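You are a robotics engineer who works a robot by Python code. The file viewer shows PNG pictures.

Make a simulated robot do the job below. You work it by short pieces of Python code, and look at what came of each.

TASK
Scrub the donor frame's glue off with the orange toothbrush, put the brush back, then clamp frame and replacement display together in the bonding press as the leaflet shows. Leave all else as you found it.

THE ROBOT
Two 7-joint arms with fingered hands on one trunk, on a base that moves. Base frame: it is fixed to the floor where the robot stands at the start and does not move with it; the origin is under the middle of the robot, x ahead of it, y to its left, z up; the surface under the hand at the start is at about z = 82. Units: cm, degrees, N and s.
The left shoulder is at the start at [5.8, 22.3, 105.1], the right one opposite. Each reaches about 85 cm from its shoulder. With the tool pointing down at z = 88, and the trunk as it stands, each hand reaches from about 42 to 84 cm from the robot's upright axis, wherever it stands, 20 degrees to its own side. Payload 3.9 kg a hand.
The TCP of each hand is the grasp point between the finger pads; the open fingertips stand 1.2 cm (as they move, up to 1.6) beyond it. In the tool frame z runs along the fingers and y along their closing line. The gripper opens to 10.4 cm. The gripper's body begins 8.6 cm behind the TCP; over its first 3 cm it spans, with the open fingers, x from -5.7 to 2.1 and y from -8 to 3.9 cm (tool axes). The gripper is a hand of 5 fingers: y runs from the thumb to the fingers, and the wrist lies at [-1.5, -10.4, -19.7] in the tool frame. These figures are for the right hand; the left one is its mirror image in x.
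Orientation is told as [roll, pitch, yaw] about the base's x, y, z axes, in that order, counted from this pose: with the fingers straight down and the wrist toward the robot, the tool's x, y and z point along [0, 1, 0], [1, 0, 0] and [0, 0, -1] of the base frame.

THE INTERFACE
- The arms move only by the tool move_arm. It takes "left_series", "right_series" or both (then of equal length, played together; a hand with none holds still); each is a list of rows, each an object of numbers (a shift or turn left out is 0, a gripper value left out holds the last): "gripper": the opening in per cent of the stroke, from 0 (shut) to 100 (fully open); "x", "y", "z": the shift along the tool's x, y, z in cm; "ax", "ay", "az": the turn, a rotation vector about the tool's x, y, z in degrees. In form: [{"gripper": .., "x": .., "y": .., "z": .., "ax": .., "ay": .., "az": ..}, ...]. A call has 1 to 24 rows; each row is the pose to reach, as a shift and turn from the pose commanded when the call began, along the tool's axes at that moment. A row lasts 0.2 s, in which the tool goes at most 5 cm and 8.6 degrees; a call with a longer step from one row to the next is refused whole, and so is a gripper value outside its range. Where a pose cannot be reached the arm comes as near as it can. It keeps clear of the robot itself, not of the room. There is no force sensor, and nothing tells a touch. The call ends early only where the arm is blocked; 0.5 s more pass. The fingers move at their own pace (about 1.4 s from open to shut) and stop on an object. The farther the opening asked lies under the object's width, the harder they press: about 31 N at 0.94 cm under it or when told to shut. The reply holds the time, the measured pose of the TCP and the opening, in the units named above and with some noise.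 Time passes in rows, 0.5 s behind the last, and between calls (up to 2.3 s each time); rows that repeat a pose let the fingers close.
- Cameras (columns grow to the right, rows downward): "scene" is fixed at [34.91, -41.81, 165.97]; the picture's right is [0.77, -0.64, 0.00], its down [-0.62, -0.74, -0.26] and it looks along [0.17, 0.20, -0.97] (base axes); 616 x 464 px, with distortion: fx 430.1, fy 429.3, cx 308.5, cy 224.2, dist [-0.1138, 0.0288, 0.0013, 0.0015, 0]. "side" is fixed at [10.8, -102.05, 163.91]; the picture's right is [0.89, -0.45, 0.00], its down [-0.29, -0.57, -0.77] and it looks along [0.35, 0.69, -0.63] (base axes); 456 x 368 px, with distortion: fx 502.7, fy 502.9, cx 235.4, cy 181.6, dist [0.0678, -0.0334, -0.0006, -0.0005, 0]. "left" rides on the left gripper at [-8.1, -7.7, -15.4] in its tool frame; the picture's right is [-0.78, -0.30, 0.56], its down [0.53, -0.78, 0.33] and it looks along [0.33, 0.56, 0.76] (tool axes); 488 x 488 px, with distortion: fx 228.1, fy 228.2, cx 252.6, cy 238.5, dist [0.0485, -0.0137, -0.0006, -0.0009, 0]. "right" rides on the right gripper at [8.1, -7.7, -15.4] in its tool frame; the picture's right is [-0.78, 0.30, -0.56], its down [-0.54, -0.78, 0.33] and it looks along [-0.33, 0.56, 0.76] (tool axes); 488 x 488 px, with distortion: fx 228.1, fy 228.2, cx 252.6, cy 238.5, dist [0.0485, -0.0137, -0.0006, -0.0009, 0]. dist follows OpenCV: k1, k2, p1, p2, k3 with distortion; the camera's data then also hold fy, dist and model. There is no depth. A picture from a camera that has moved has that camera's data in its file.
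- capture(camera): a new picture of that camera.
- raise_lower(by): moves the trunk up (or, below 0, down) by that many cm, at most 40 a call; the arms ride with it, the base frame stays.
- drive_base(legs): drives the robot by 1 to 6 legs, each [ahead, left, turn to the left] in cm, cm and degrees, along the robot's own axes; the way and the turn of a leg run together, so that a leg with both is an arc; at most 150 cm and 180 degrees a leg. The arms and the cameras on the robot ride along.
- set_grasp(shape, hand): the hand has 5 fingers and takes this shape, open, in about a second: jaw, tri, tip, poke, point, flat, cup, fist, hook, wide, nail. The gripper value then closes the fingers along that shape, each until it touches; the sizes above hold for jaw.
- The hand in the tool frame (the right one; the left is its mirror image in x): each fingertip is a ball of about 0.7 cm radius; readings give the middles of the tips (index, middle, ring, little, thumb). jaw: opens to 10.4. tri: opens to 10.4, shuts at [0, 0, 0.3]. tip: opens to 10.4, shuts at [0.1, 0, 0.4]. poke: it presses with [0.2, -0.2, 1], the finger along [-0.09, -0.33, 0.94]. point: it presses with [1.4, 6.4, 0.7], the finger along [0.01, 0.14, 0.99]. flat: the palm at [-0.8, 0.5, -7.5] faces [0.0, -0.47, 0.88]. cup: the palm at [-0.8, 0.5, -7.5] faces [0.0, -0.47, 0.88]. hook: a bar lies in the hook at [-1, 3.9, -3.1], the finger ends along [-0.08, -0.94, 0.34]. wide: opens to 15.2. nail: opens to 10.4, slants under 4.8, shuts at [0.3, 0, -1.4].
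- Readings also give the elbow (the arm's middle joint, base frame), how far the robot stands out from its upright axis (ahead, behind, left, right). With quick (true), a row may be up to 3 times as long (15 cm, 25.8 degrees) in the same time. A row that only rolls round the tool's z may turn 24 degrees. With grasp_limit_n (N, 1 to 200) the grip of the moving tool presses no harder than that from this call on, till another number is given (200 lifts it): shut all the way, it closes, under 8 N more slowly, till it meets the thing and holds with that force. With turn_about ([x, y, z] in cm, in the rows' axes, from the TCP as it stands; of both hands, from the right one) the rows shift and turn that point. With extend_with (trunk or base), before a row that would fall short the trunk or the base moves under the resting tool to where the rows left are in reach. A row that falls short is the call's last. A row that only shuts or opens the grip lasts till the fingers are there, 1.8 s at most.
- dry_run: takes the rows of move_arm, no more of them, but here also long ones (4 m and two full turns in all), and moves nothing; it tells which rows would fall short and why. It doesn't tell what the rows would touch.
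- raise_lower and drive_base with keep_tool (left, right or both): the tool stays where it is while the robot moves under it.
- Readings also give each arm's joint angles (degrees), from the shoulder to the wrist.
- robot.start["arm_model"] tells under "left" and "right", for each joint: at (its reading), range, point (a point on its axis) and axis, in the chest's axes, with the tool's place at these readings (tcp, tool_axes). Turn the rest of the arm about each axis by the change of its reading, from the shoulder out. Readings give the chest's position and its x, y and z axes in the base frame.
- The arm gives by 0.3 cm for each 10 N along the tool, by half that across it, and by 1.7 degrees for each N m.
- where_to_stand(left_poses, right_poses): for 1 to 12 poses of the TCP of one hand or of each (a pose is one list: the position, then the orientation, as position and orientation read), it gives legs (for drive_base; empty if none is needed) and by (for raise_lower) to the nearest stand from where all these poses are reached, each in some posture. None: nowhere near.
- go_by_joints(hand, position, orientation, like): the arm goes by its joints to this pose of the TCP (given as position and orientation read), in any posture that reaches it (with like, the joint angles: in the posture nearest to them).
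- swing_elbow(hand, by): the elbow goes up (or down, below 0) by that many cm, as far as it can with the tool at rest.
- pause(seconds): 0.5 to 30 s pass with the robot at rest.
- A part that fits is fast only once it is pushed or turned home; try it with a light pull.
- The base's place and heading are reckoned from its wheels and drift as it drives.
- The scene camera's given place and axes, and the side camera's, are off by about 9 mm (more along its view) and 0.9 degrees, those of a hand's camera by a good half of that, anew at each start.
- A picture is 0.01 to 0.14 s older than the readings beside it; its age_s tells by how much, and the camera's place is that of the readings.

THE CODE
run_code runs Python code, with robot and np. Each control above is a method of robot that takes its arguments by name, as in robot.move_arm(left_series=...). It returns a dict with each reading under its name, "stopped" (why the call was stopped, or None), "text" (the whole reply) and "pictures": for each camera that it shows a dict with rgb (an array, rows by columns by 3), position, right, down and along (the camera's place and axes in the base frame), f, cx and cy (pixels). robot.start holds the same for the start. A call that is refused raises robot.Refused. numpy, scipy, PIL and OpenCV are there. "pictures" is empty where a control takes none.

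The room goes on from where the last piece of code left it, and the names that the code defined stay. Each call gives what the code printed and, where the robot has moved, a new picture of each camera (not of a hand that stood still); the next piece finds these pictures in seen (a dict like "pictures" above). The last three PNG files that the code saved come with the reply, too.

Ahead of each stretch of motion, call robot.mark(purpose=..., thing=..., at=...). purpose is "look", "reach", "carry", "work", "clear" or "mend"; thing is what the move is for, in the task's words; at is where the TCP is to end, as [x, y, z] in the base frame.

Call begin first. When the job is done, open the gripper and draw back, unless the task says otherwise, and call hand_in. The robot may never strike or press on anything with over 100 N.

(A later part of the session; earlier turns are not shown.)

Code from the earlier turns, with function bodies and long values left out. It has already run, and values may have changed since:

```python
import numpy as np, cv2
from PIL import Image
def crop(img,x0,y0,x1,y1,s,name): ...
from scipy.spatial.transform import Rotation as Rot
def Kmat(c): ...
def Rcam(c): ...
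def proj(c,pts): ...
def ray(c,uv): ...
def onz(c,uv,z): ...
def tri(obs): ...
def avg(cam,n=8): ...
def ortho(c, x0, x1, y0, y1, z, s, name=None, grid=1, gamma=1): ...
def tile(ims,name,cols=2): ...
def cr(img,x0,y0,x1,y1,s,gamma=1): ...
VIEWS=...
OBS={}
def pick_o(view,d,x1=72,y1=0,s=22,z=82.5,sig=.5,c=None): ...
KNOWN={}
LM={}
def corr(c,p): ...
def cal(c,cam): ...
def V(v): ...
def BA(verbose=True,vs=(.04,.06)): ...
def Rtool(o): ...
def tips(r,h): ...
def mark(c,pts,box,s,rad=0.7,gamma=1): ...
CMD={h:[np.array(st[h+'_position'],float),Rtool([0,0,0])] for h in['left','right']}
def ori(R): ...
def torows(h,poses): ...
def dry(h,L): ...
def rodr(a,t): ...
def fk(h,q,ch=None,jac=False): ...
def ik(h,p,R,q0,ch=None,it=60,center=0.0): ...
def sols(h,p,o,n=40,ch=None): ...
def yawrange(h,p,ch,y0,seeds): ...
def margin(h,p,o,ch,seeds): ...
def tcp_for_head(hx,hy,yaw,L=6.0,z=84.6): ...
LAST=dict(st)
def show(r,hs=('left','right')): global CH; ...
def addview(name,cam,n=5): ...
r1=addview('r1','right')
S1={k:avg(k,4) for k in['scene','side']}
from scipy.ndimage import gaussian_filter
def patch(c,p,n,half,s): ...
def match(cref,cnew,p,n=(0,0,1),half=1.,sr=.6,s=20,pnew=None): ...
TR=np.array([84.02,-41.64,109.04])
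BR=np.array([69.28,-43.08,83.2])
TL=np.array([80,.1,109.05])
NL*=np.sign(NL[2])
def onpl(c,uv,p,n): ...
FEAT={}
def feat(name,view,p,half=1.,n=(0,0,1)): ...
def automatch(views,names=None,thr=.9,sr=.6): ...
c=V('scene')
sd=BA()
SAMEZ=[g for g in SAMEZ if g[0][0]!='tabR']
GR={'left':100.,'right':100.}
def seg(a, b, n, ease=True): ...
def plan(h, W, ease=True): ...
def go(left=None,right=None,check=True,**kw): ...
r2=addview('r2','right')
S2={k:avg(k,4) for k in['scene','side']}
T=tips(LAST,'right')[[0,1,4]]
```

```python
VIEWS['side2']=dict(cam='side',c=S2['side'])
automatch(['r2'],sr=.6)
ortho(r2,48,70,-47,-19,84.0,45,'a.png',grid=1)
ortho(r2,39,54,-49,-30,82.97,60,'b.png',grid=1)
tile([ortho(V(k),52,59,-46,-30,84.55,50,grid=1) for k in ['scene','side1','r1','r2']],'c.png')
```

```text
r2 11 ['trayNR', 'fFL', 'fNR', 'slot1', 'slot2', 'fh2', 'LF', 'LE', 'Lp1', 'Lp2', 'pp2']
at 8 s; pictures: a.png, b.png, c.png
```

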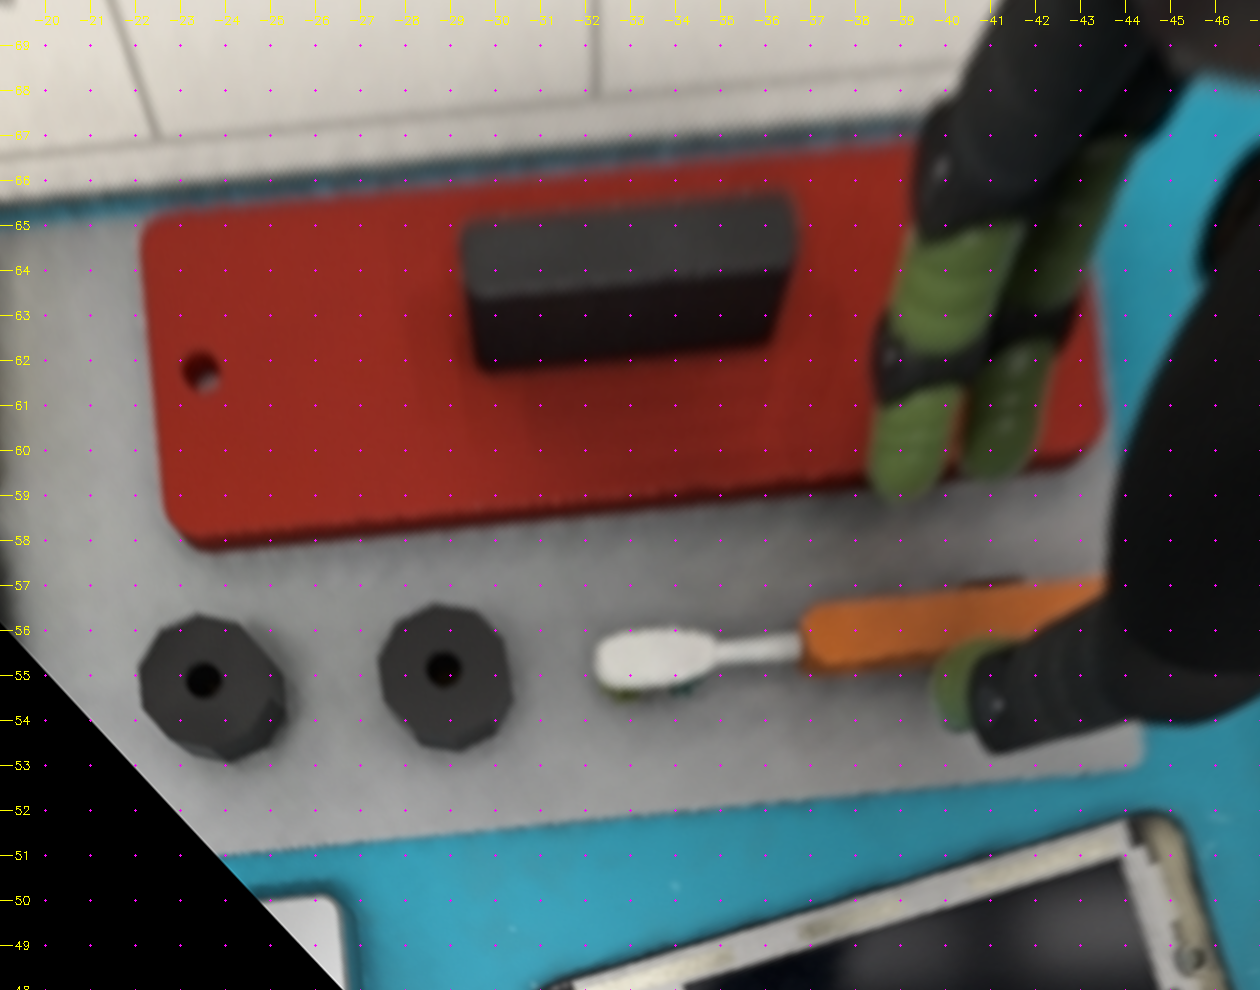

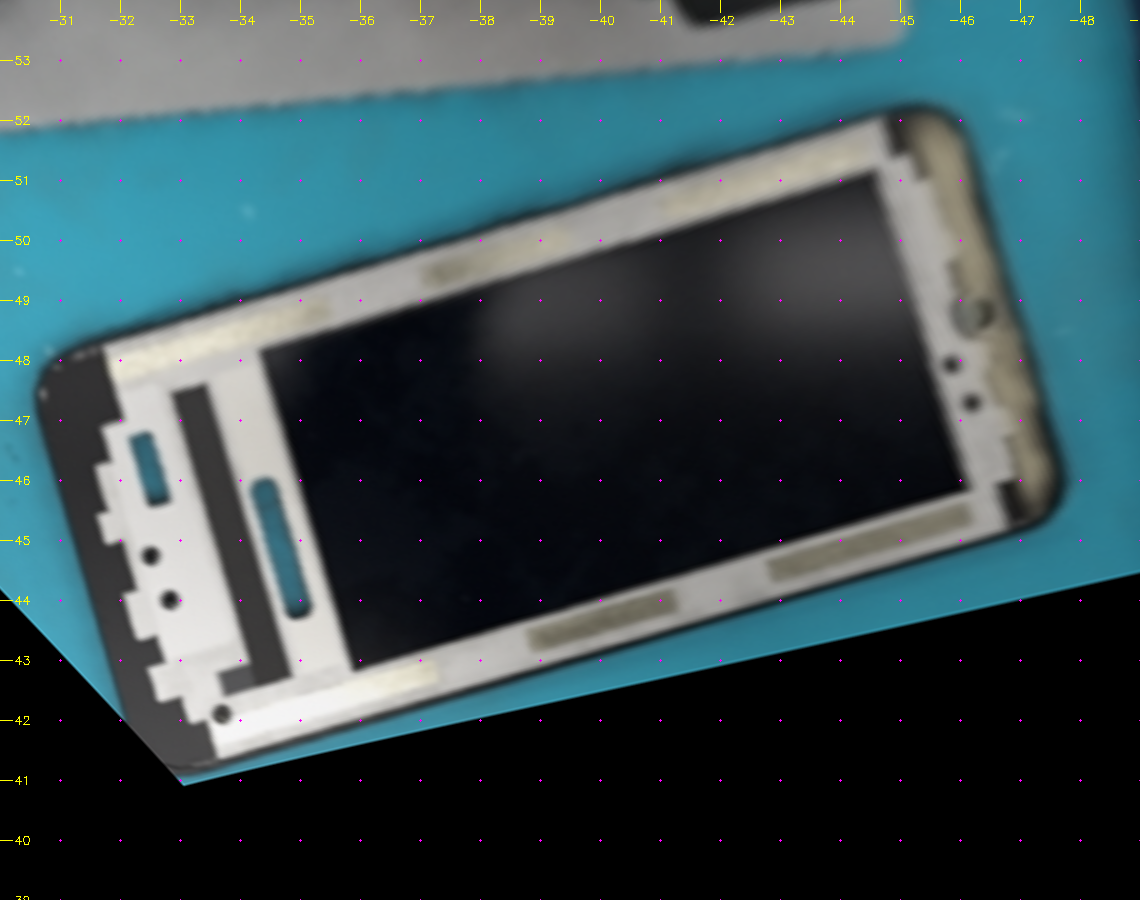

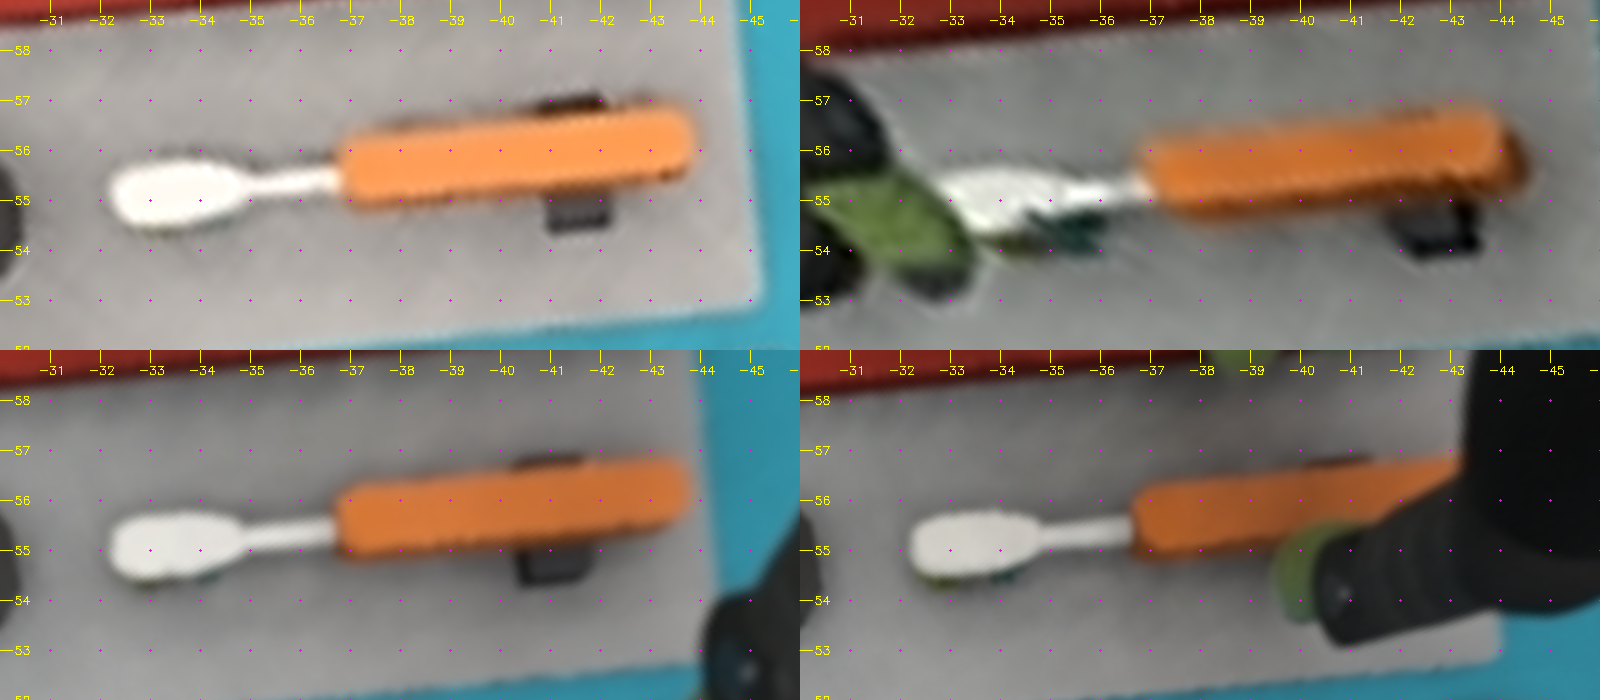

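```python
pick_o('r2',dict(hL=(201,371),n1=(203,680),n2=(444,669)),x1=70,y1=-19,s=45,z=84.,c=r2)
automatch(['side2'],sr=.5)
for nme,p,u1,u2 in zip(['ti2','tm2','tt2'],T,[(436,260),(501,288),(406,458)],[(386,363),(445,408),(257,462)]):
    KNOWN[nme]=(p,.17); OBS[(nme,'r2')]=(np.array([140,190])+np.array(u1)/4,1.); OBS[(nme,'side2')]=(np.array([255,200])+np.array(u2)/10,.5)
sd=BA()
for n in ['dot','O','fFL','fNR','hL','n1','trayNR','ti2','tm2','tt2']: print(n,LM[n].round(2),sd[n].round(2))
print(T.round(2))
```

```text
side2 27 ['C', 'trayNR', 'tabC', 'END', 'MER', 'fFL', 'fNL', 'fNR', 'fh2', 'L6', 'L2x', 'L3', 'L4', 'LF', 'LE', 'Lp1', 'Lp2', 'Lp3', 'L2', 'L5', 'Lp4', 'Lp5', 'L1x', 'Lp6', 'Lp7', 'pp1', 'pp2']
scene [-0.25  0.07  0.47 -0.06 -0.35  0.37] +- [0.21 0.23 0.21 0.16 0.14 0.13]
side [-0.06 -0.62 -0.12 -0.66 -0.04  0.17] +- [0.24 0.25 0.28 0.13 0.12 0.13]
left [-0.11  0.21  0.58  0.33 -0.02 -0.18] +- [0.15 0.14 0.14 0.16 0.19 0.15]
right [ 0.27  0.28 -0.3   0.11 -0.05 -0.29] +- [0.11 0.1  0.12 0.13 0.12 0.14]
scene 40 rms 0.16 [('trayNR', np.float64(0.5)), ('fFR', np.float64(0.4)), ('Lp7', np.float64(0.4))] []
side 38 rms 0.11 [('trayNR', np.float64(0.3)), ('hL', np.float64(0.2)), ('fNL', np.float64(0.2))] []
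r0 31 rms 0.38 [('gNR', np.float64(1.4)), ('fFL', np.float64(1.0)), ('fFR', np.float64(0.8))] [-0.02  0.03  0.    0.08  0.02  0.01]
l0 20 rms 0.26 [('Lp7', np.float64(0.9)), ('n1', np.float64(0.4)), ('gNL', np.float64(0.4))] [-0.    0.    0.01  0.01 -0.   -0.01]
r1 18 rms 0.20 [('slot2', np.float64(0.5)), ('Lp2', np.float64(0.3)), ('hL', np.float64(0.3))] [ 0.01 -0.04  0.09 -0.04 -0.03 -0.06]
scene1 33 rms 0.12 [('Lp7', np.float64(0.4)), ('fNL', np.float64(0.3)), ('pp2', np.float64(0.2))] []
side1 29 rms 0.19 [('Lp2', np.float64(0.9)), ('Lp3', np.float64(0.3)), ('fNL', np.float64(0.2))] []
r2 17 rms 0.29 [('tm2', np.float64(0.6)), ('trayNR', np.float64(0.6)), ('Lp2', np.float64(0.6))] [ 0.01  0.02 -0.1  -0.03  0.    0.04]
side2 30 rms 0.11 [('Lp7', np.float64(0.3)), ('tm2', np.float64(0.3)), ('fNL', np.float64(0.2))] []
dot [ 44.47 -23.14  84.06] [0.11 0.1  0.13]
O [ 54.88 -16.05  83.7 ] [0.11 0.1  0.13]
fFL [ 47.96 -34.3   82.78] [0.1  0.1  0.12]
fNR [ 45.68 -46.11  82.79] [0.11 0.11 0.11]
hL [ 62.17 -22.98  83.33] [0.12 0.1  0.13]
n1 [ 54.56 -23.52  84.38] [0.11 0.1  0.13]
trayNR [ 53.31 -45.39  82.58] [0.11 0.1  0.12]
ti2 [ 57.64 -37.83  86.59] [0.11 0.11 0.12]
tm2 [ 58.06 -39.53  86.62] [0.11 0.11 0.12]
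tt2 [ 53.59 -39.09  86.58] [0.11 0.11 0.12]
[[ 57.64 -37.84  86.57]
 [ 57.97 -39.48  86.61]
 [ 53.62 -39.03  86.63]]
at 8 s; pictures: none, as the robot has not moved
```

```python
GB=np.array([55.85,-38.75,84.15])
robot.mark(purpose='reach',thing='orange toothbrush',at=GB.tolist())
r=go(right=plan('right',[(GB,[0,0,5.0],28,4),(None,None,0,1),(None,None,0,1)]))
r3=addview('r3','right'); S3={k:avg(k,4) for k in['side']}
T=tips(LAST,'right')[[0,1,4]]
tile([mark(r3,T,(140,190,340,390),4),mark(cal(S3['side'],'side'),T,(255,200,335,280),10)],'a.png')
tile([ortho(V(k),52,59,-46,-30,84.2,50,grid=1) for k in ['r2','r3']],'b.png')
```

```text
t 11.0 stopped None base [-0.19, 0.06, -0.2] chest [1.95, -0.21, 105.74]
right [55.7, -38.9, 83.97] [0.0, 0.2, 5.1] cmd [ 55.85 -38.75  84.15] [0. 0. 5.] w 0.59 q [ 65.  68. -48. 100.  66. -67.  22.]
   tips [[0.78, 0.84, 0.16], [-0.92, 0.47, 0.11], [-2.55, -0.69, -6.03], [-3.66, -0.73, -6.45], [0.1, 0.35, -0.22]]
at 11 s; pictures: scene, right, side, a.png, b.png
```

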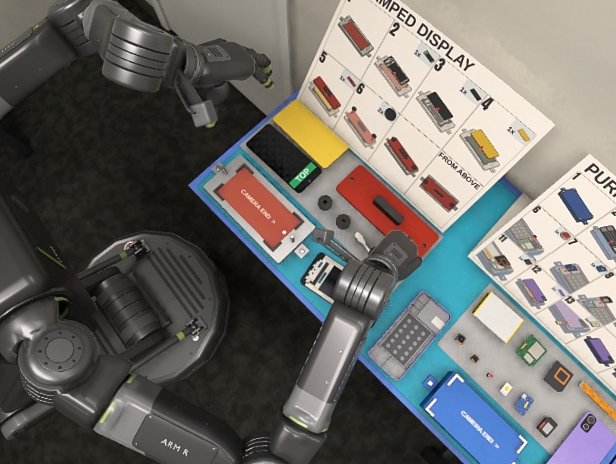

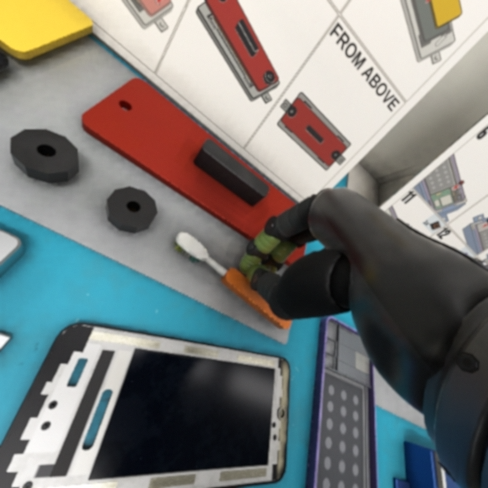

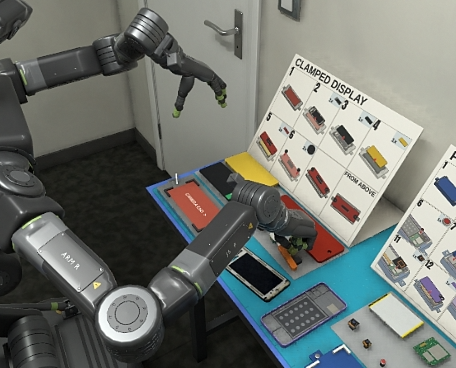

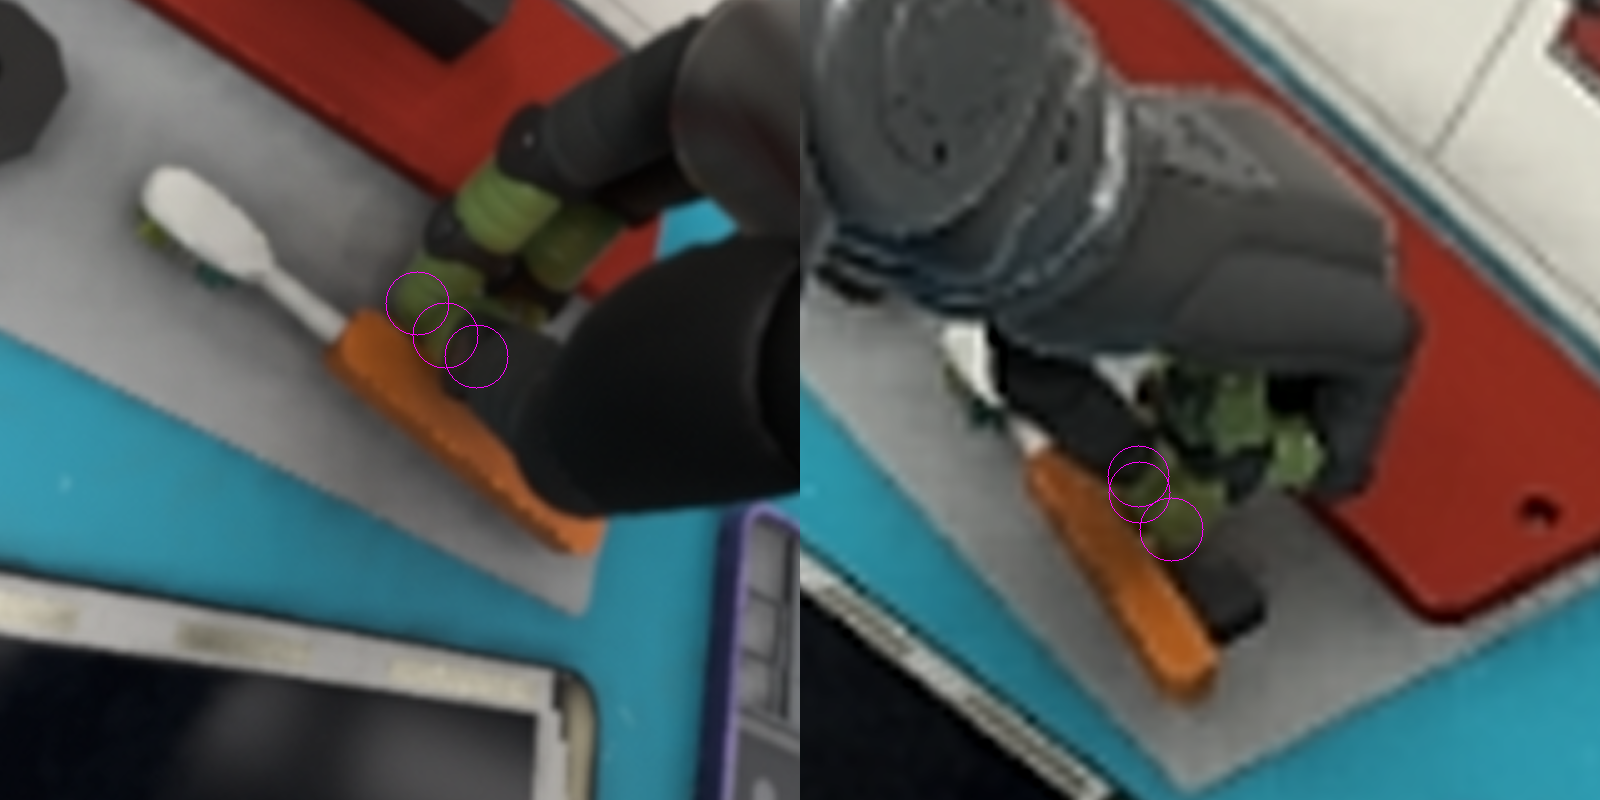

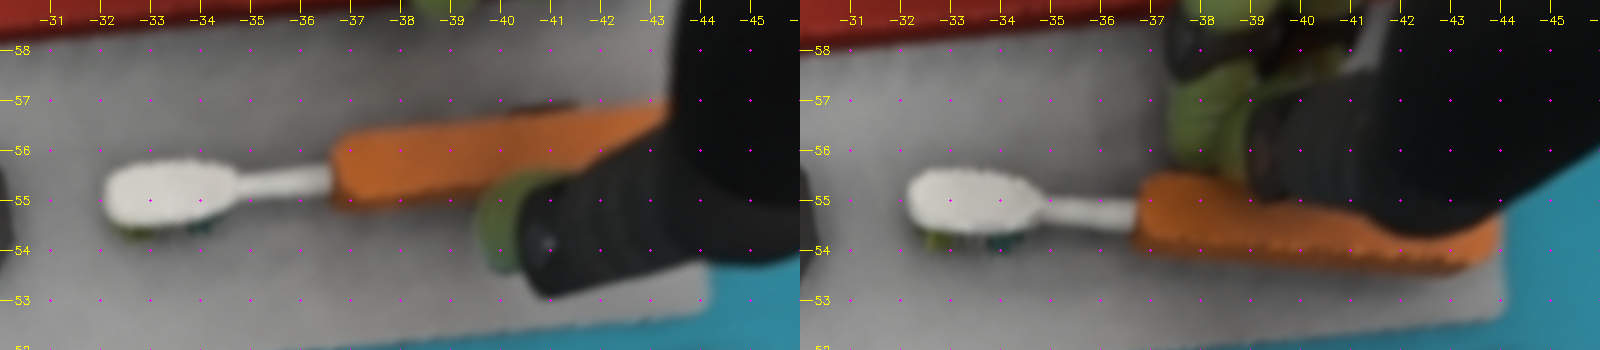

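```python
VIEWS['side3']=dict(cam='side',c=S3['side'])
automatch(['r3','side3'],sr=.6)
sd=BA(vs=(.04,.06))
for n in ['dot','O','fFL','fNR','hL','n1','trayNR']: print(n,LM[n].round(2),sd[n].round(2))
def rbox(L,w,h,r,n=4):
    P=[]
    for sx in(-1,1):
        for sy in(-1,1):
            for sz in(-1,1):
                for a in np.linspace(0,np.pi/2,n):
                    for b in np.linspace(0,np.pi/2,n):
                        P.append([sx*(w/2-r+r*np.cos(a)*np.cos(b)),sy*(L/2-r+r*np.sin(a)*np.cos(b)),sz*(h/2-r+r*np.sin(b))])
    return np.array(P)
def hullmask(c,P,box,s=6):
    uv=(proj(c,P)-box[:2])*s; hl=cv2.convexHull((uv*16).astype(np.int32))
    m=np.zeros((int((box[3]-box[1])*s),int((box[2]-box[0])*s)),np.uint8); cv2.fillConvexPoly(m,hl,255,cv2.LINE_AA,4); return m/255.,hl/16
def orangeness(im):
    im=im.astype(float)+1; return np.clip(((im[...,0]-im[...,2])/(im[...,0]+im[...,2])-.1)/.3,0,1)*np.clip((im[...,1]/im[...,0]-.3)/.08,0,1)*np.clip((.85-im[...,1]/im[...,0])/.1,0,1)
def hpose(x):
    return rbox(x[6],x[7],x[8],min(.3,x[7]/2.1,x[8]/2.1))@Rot.from_euler('xyz',x[3:6],degrees=True).as_matrix().T+x[:3]
def drawh(x,vs,name):
    ims=[]
    for v in vs:
        c=V(v); u=proj(c,x[:3]); hw=4.8*c['f']/np.linalg.norm(c['position']-x[:3]); box=np.array([u[0]-hw,u[1]-hw,u[0]+hw,u[1]+hw]); s=250/hw
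        im=cr(c['rgb'],*box,s); m,hl=hullmask(c,hpose(x),box,s); cv2.polylines(im,[hl.astype(np.int32)],True,(0,255,255),1); ims.append(im)
    tile(ims,name,3)
xh=np.array([55.85,-40.35,83.85,0,0,5,7.1,1.4,1.15])
drawh(xh,['scene','side','side2','r0','r1','r2'],'a.png')
xh2=np.array([54.45,-40.3,83.35,4,0,-3,7.1,1.4,1.15])
drawh(xh2,['side3','r3'],'b.png')
```

```text
r3 8 ['trayNR', 'fFL', 'slot1', 'slot2', 'fh2', 'LE', 'Lp1', 'pp2']
side3 28 ['gt', 'C', 'gNR', 'trayNR', 'tabC', 'END', 'MER', 'fFL', 'fNR', 'fh2', 'L6', 'L2x', 'L3', 'L4', 'LF', 'LE', 'Lp1', 'Lp2', 'Lp3', 'L2', 'L5', 'Lp4', 'Lp5', 'L1x', 'Lp6', 'Lp7', 'pp1', 'pp2']
scene [-0.24  0.05  0.58 -0.04 -0.36  0.35] +- [0.21 0.22 0.19 0.15 0.14 0.13]
side [-0.07 -0.71  0.04 -0.61 -0.05  0.15] +- [0.24 0.24 0.25 0.12 0.12 0.12]
left [-0.07  0.2   0.62  0.33 -0.04 -0.18] +- [0.14 0.13 0.14 0.16 0.18 0.15]
right [ 0.25  0.25 -0.26  0.14 -0.09 -0.3 ] +- [0.1  0.1  0.12 0.12 0.11 0.13]
scene 40 rms 0.16 [('Lp7', np.float64(0.5)), ('fFR', np.float64(0.4)), ('n2', np.float64(0.4))] []
side 38 rms 0.10 [('fNL', np.float64(0.2)), ('hL', np.float64(0.2)), ('gFR', np.float64(0.2))] []
r0 31 rms 0.37 [('gNR', np.float64(1.3)), ('fFL', np.float64(1.0)), ('fFR', np.float64(0.8))] [-0.01  0.02  0.    0.08  0.02  0.01]
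l0 20 rms 0.26 [('Lp7', np.float64(0.9)), ('n1', np.float64(0.4)), ('gNL', np.float64(0.4))] [-0.    0.    0.01  0.01 -0.   -0.01]
r1 18 rms 0.17 [('Lp2', np.float64(0.3)), ('hL', np.float64(0.3)), ('pp2', np.float64(0.2))] [ 0.02 -0.02  0.07 -0.03 -0.02 -0.04]
scene1 33 rms 0.13 [('Lp7', np.float64(0.5)), ('fNL', np.float64(0.3)), ('pp2', np.float64(0.3))] []
side1 29 rms 0.19 [('Lp2', np.float64(0.9)), ('Lp3', np.float64(0.3)), ('fNL', np.float64(0.2))] []
r2 17 rms 0.47 [('slot2', np.float64(1.2)), ('trayNR', np.float64(1.1)), ('tm2', np.float64(0.6))] [ 0.02  0.03 -0.12 -0.02  0.    0.06]
side2 30 rms 0.10 [('fNL', np.float64(0.2)), ('tm2', np.float64(0.2)), ('Lp7', np.float64(0.2))] []
r3 8 rms 0.33 [('slot2', np.float64(0.8)), ('trayNR', np.float64(0.4)), ('slot1', np.float64(0.3))] [-0.03 -0.03  0.04 -0.02 -0.01 -0.04]
side3 28 rms 0.10 [('Lp7', np.float64(0.3)), ('gNR', np.float64(0.3)), ('trayNR', np.float64(0.2))] []
dot [ 44.48 -23.16  84.07] [0.11 0.1  0.12]
O [ 54.89 -16.09  83.7 ] [0.11 0.1  0.12]
fFL [ 47.97 -34.3   82.79] [0.1  0.1  0.11]
fNR [ 45.68 -46.09  82.81] [0.11 0.1  0.11]
hL [ 62.16 -23.01  83.33] [0.12 0.1  0.13]
n1 [ 54.56 -23.54  84.38] [0.11 0.1  0.13]
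trayNR [ 53.36 -45.36  82.6 ] [0.1  0.1  0.12]
at 11 s; pictures: a.png, b.png
```

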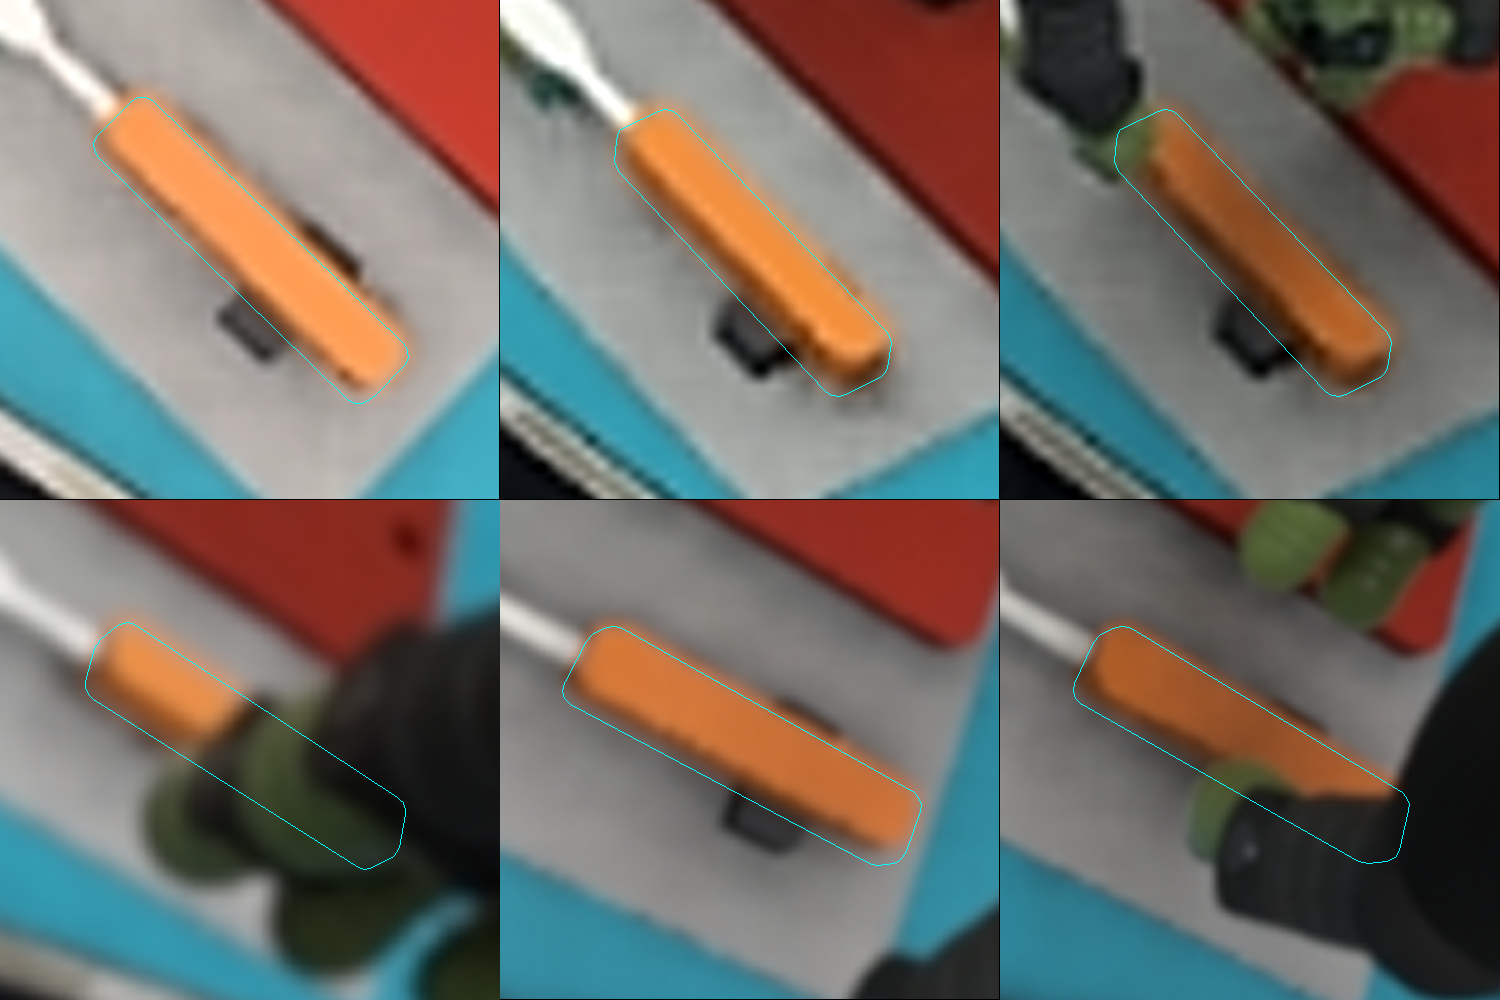

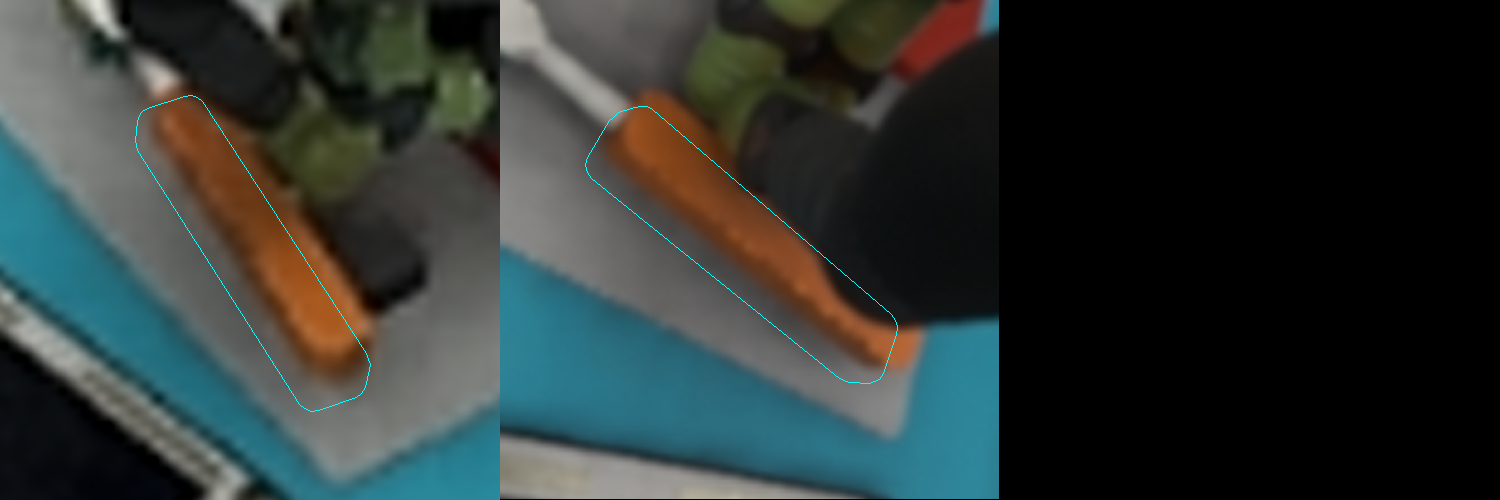

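```python
from scipy.optimize import minimize
def fith(x0,vs,free,occl=True):
    D=[]
    for v in vs:
        c=V(v); u=proj(c,x0[:3]); hw=4.8*c['f']/np.linalg.norm(c['position']-x0[:3]); box=np.array([u[0]-hw,u[1]-hw,u[0]+hw,u[1]+hw]); s=100/hw
        im=cr(c['rgb'],*box,s).astype(float)
        o=np.clip(((im[...,0]-im[...,2])/(im[...,0]+im[...,2]+1)-.05)/.5,0,1)
        red=(im[...,1]/(im[...,0]+1)<.36); green=(im[...,1]>im[...,0]*1.03)&(im[...,1]>im[...,2]*1.25); dark=im.max(-1)<48; teal=im[...,2]>im[...,0]*1.4
        w=1-cv2.dilate((red|green|dark).astype(np.uint8),np.ones((7,7))).astype(float)
        D.append((c,box,s,o,w))
    def res(z):
        x=x0.copy(); x[free]=z; P=hpose(x); r=[]
        for c,box,s,o,w in D:
            m,_=hullmask(c,P,box,s); m=gaussian_filter(m,.7*s); r.append(((m-o)*w).ravel())
        return np.concatenate(r)
    stp=np.array([.03,.03,.03,.4,2,.4,.05,.05,.05])[free]; z=x0[free].copy()
    for it in range(10):
        r=res(z); J=np.array([(res(z+d)-res(z-d))/2 for d in np.diag(stp)]).T
        z=z-stp*np.clip(np.linalg.solve(J.T@J+.05*np.eye(len(z)),J.T@r),-6,6)
    x=x0.copy(); x[free]=z; return x
xh=fith(np.array([55.9,-40.3,84,0,0,5,7.1,1.3,.8]),['scene','side','side2','r0','r1','r2'],[0,1,2,3,5,6,7,8]); print(xh.round(2))
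x=xh.copy(); x[:6]=[54.6,-40.2,83.8,0,0,-3]
xh2=fith(x,['side3','r3'],[0,1,2,3,4,5]); print(xh2.round(2))
drawh(xh,['scene','side','side2','r0','r1','r2'],'a.png'); drawh(xh2,['side3','r3'],'b.png')
```

```text
[ 56.02 -40.27  83.79   0.75   0.     5.8    6.88   1.34   1.05]
[ 54.7  -40.28  83.87   0.2   -0.25  -4.23   6.88   1.34   1.05]
at 11 s; pictures: a.png, b.png
```

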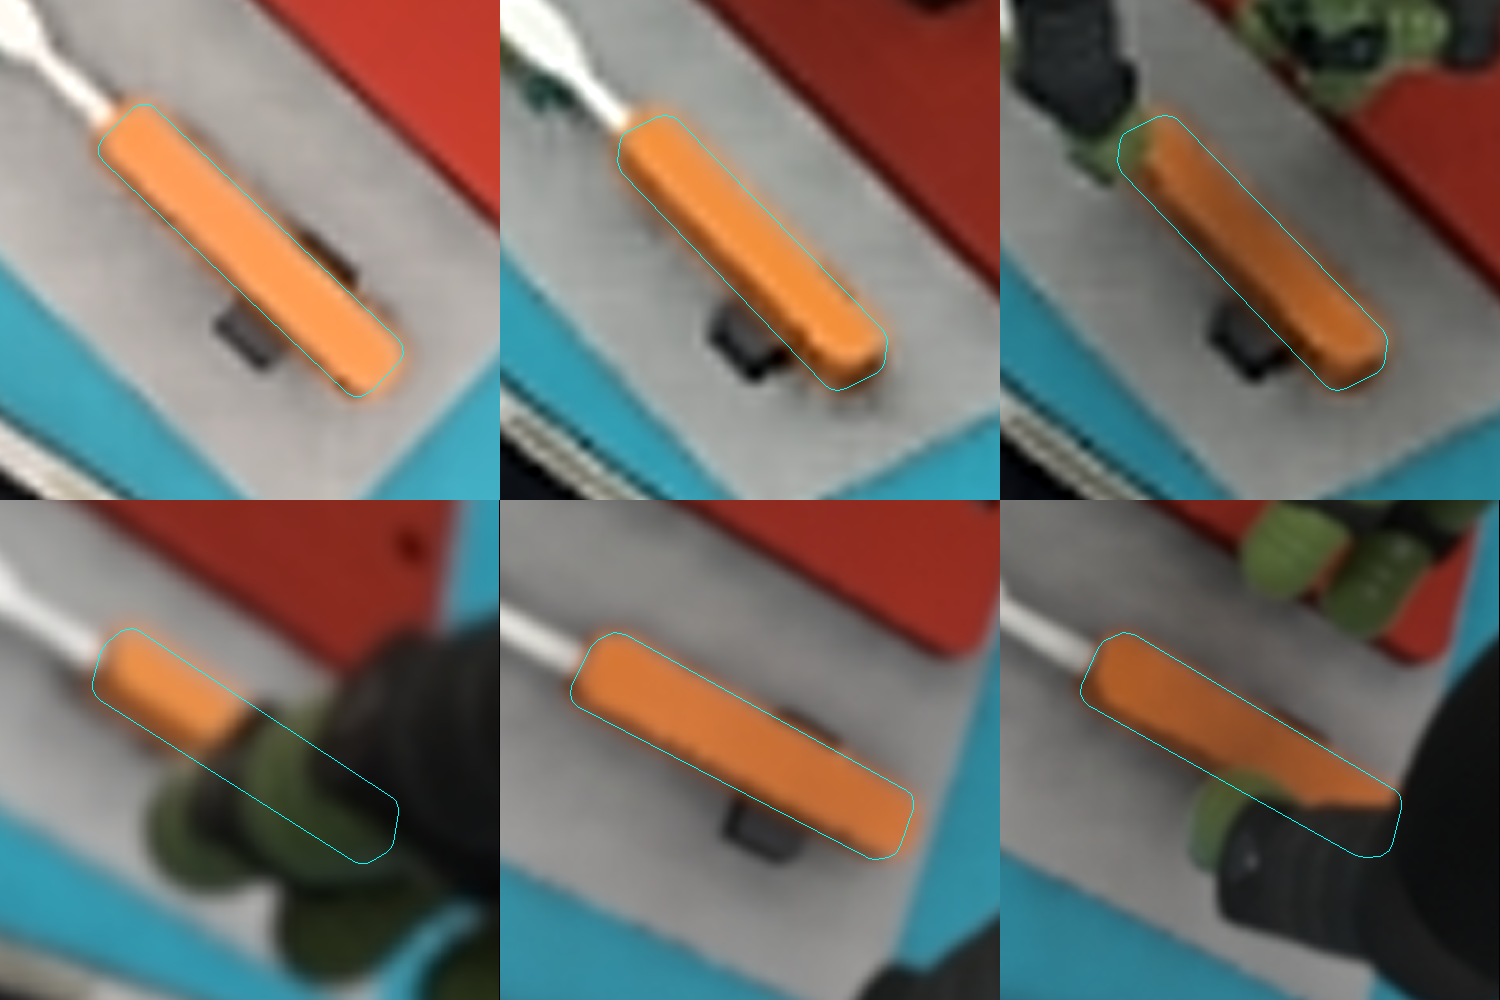

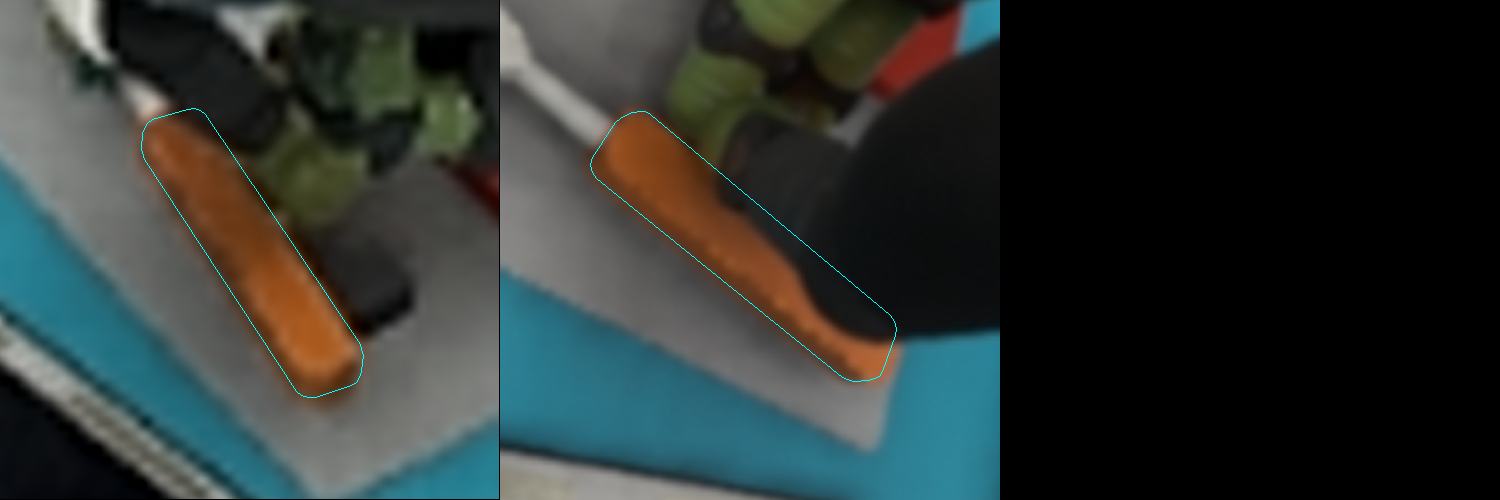

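```python
robot.mark(purpose='mend',thing='orange toothbrush',at=[54.9,-38.7,86.0])
r=go(right=plan('right',[([55.85,-38.75,85.4],None,0,3),([55.6,-38.75,86.0],[0,0,3],0,1),([54.9,-38.7,86.0],[0,0,-3],32,4)]))
r4=addview('r4','right'); VIEWS['side4']=dict(cam='side',c=avg('side',4))
xh3=fith(xh2.copy(),['side4','r4'],[0,1,2,3,4,5]); print(xh3.round(2))
drawh(xh3,['side4','r4'],'b.png')
T=tips(LAST,'right')[[0,1,4]]; print(T.round(2))
tile([mark(r4,T,(140,190,340,390),4),mark(V('side4'),T,(255,200,335,280),10)],'a.png')
```

```text
t 13.3 stopped None base [-0.18, 0.06, -0.2] chest [1.97, -0.22, 105.75]
right [54.93, -38.69, 86.19] [0.2, 0.2, -2.8] cmd [ 54.9 -38.7  86. ] [ 0.  0. -3.] w 2.46 q [ 67.  69. -47. 104.  62. -72.  33.]
   tips [[0.99, 2.11, 0.4], [-0.92, 2.08, 0.28], [-2.56, -0.6, -5.53], [-3.67, -0.9, -6.18], [0.03, -2.21, 0.38]]
[ 54.27 -41.49  84.87 -17.97 -24.25  -5.71   6.88   1.34   1.05]
[[ 57.08 -37.8   85.79]
 [ 56.96 -39.71  85.9 ]
 [ 52.72 -38.55  85.82]]
at 13 s; pictures: scene, right, side, b.png, a.png
```

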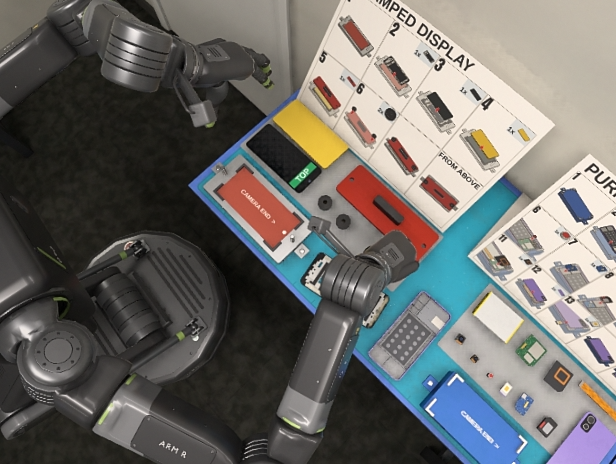

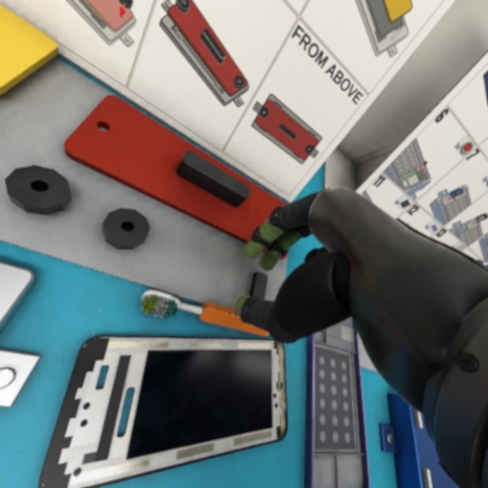

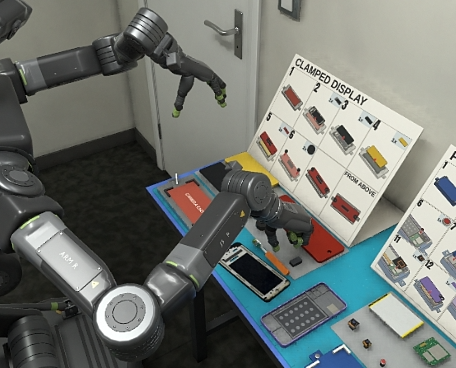

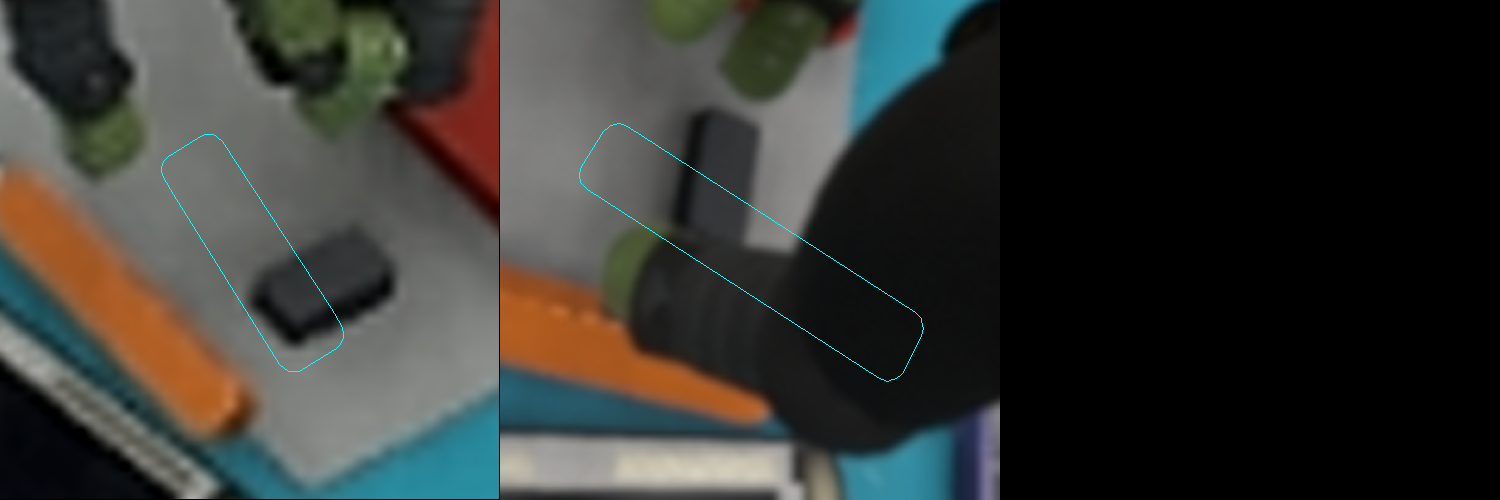

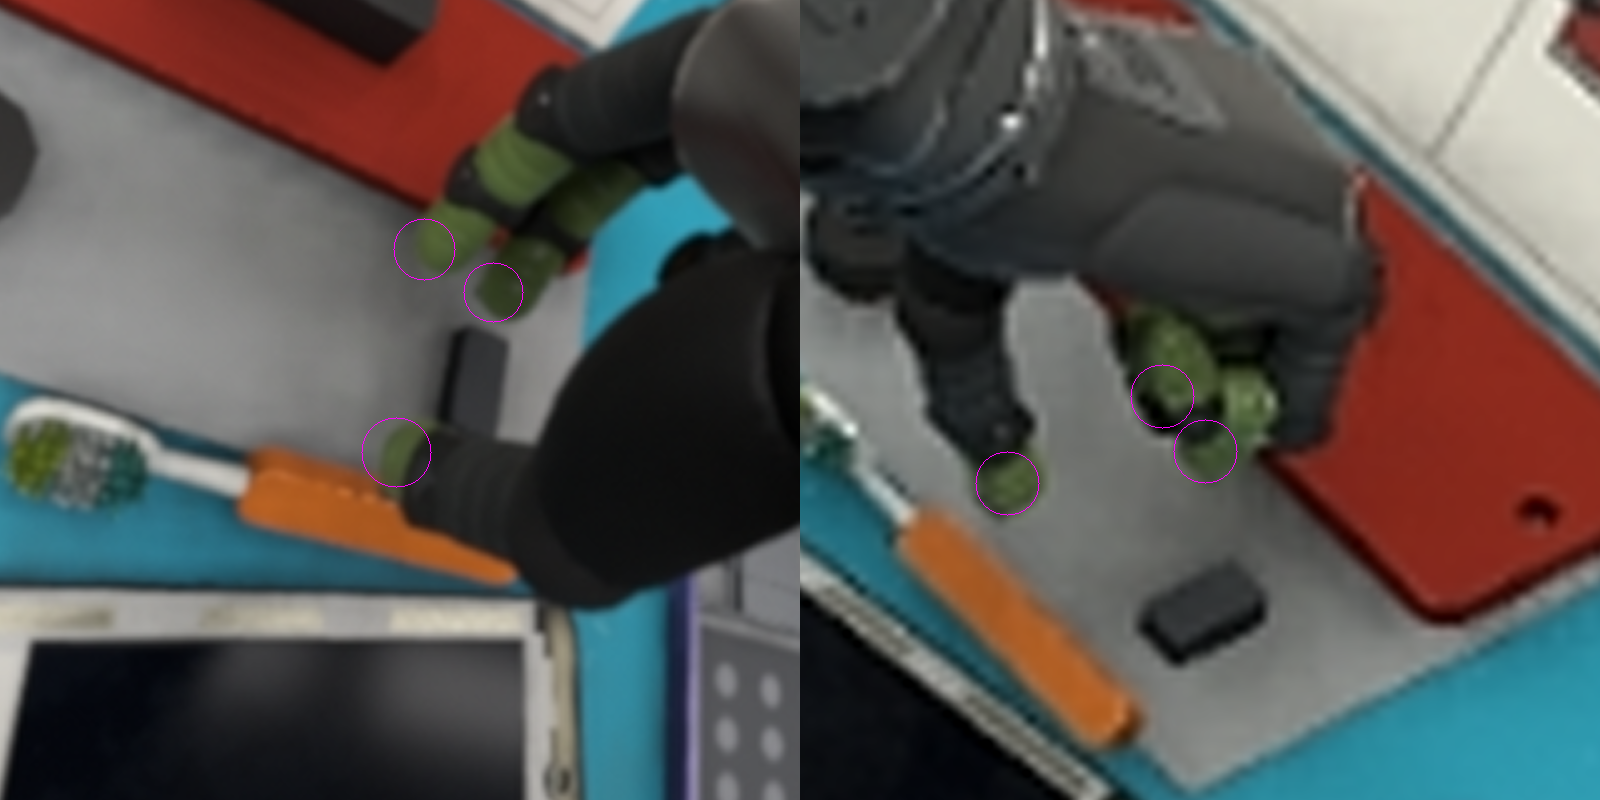

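```python
VIEWS['scene4']=dict(cam='scene',c=avg('scene',4))
automatch(['r4','side4'],sr=.6)
sd=BA(False)
tile([cr(r4['rgb'],130,270,290,350,9),cr(V('side4')['rgb'],240,225,310,290,11)],'a.png',1)
tile([ortho(V(k),48,58,-46,-29,83.2,50,grid=1) for k in ['r4','side4','scene4']],'b.png')
for rl in(180,135,90):
    x=xh.copy(); x[:6]=[52.3,-40,83.1,0,rl,9]
    x=fith(x,['side4','r4'],[0,1,2,3,4,5]); print(x.round(2))
drawh(x,['side4','r4'],'c.png')
```

```text
r4 11 ['fFL', 'fNL', 'fNR', 'slot1', 'slot2', 'fh', 'fh2', 'LE', 'Lp1', 'pp1', 'pp2']
side4 29 ['C', 'trayNR', 'tabC', 'MER', 'fFL', 'fNL', 'fNR', 'slot1', 'slot2', 'fh', 'fh2', 'L6', 'L2x', 'L3', 'L4', 'LF', 'LE', 'Lp1', 'Lp2', 'Lp3', 'L2', 'L5', 'Lp4', 'Lp5', 'L1x', 'Lp6', 'Lp7', 'pp1', 'pp2']
[ 52.23 -40.2   83.16   0.13 218.37   7.37   6.88   1.34   1.05]
[ 52.24 -40.2   83.15  -0.09 156.63   7.69   6.88   1.34   1.05]
[ 52.21 -40.22  83.21   2.79 114.13   9.55   6.88   1.34   1.05]
at 13 s; pictures: a.png, b.png, c.png
```

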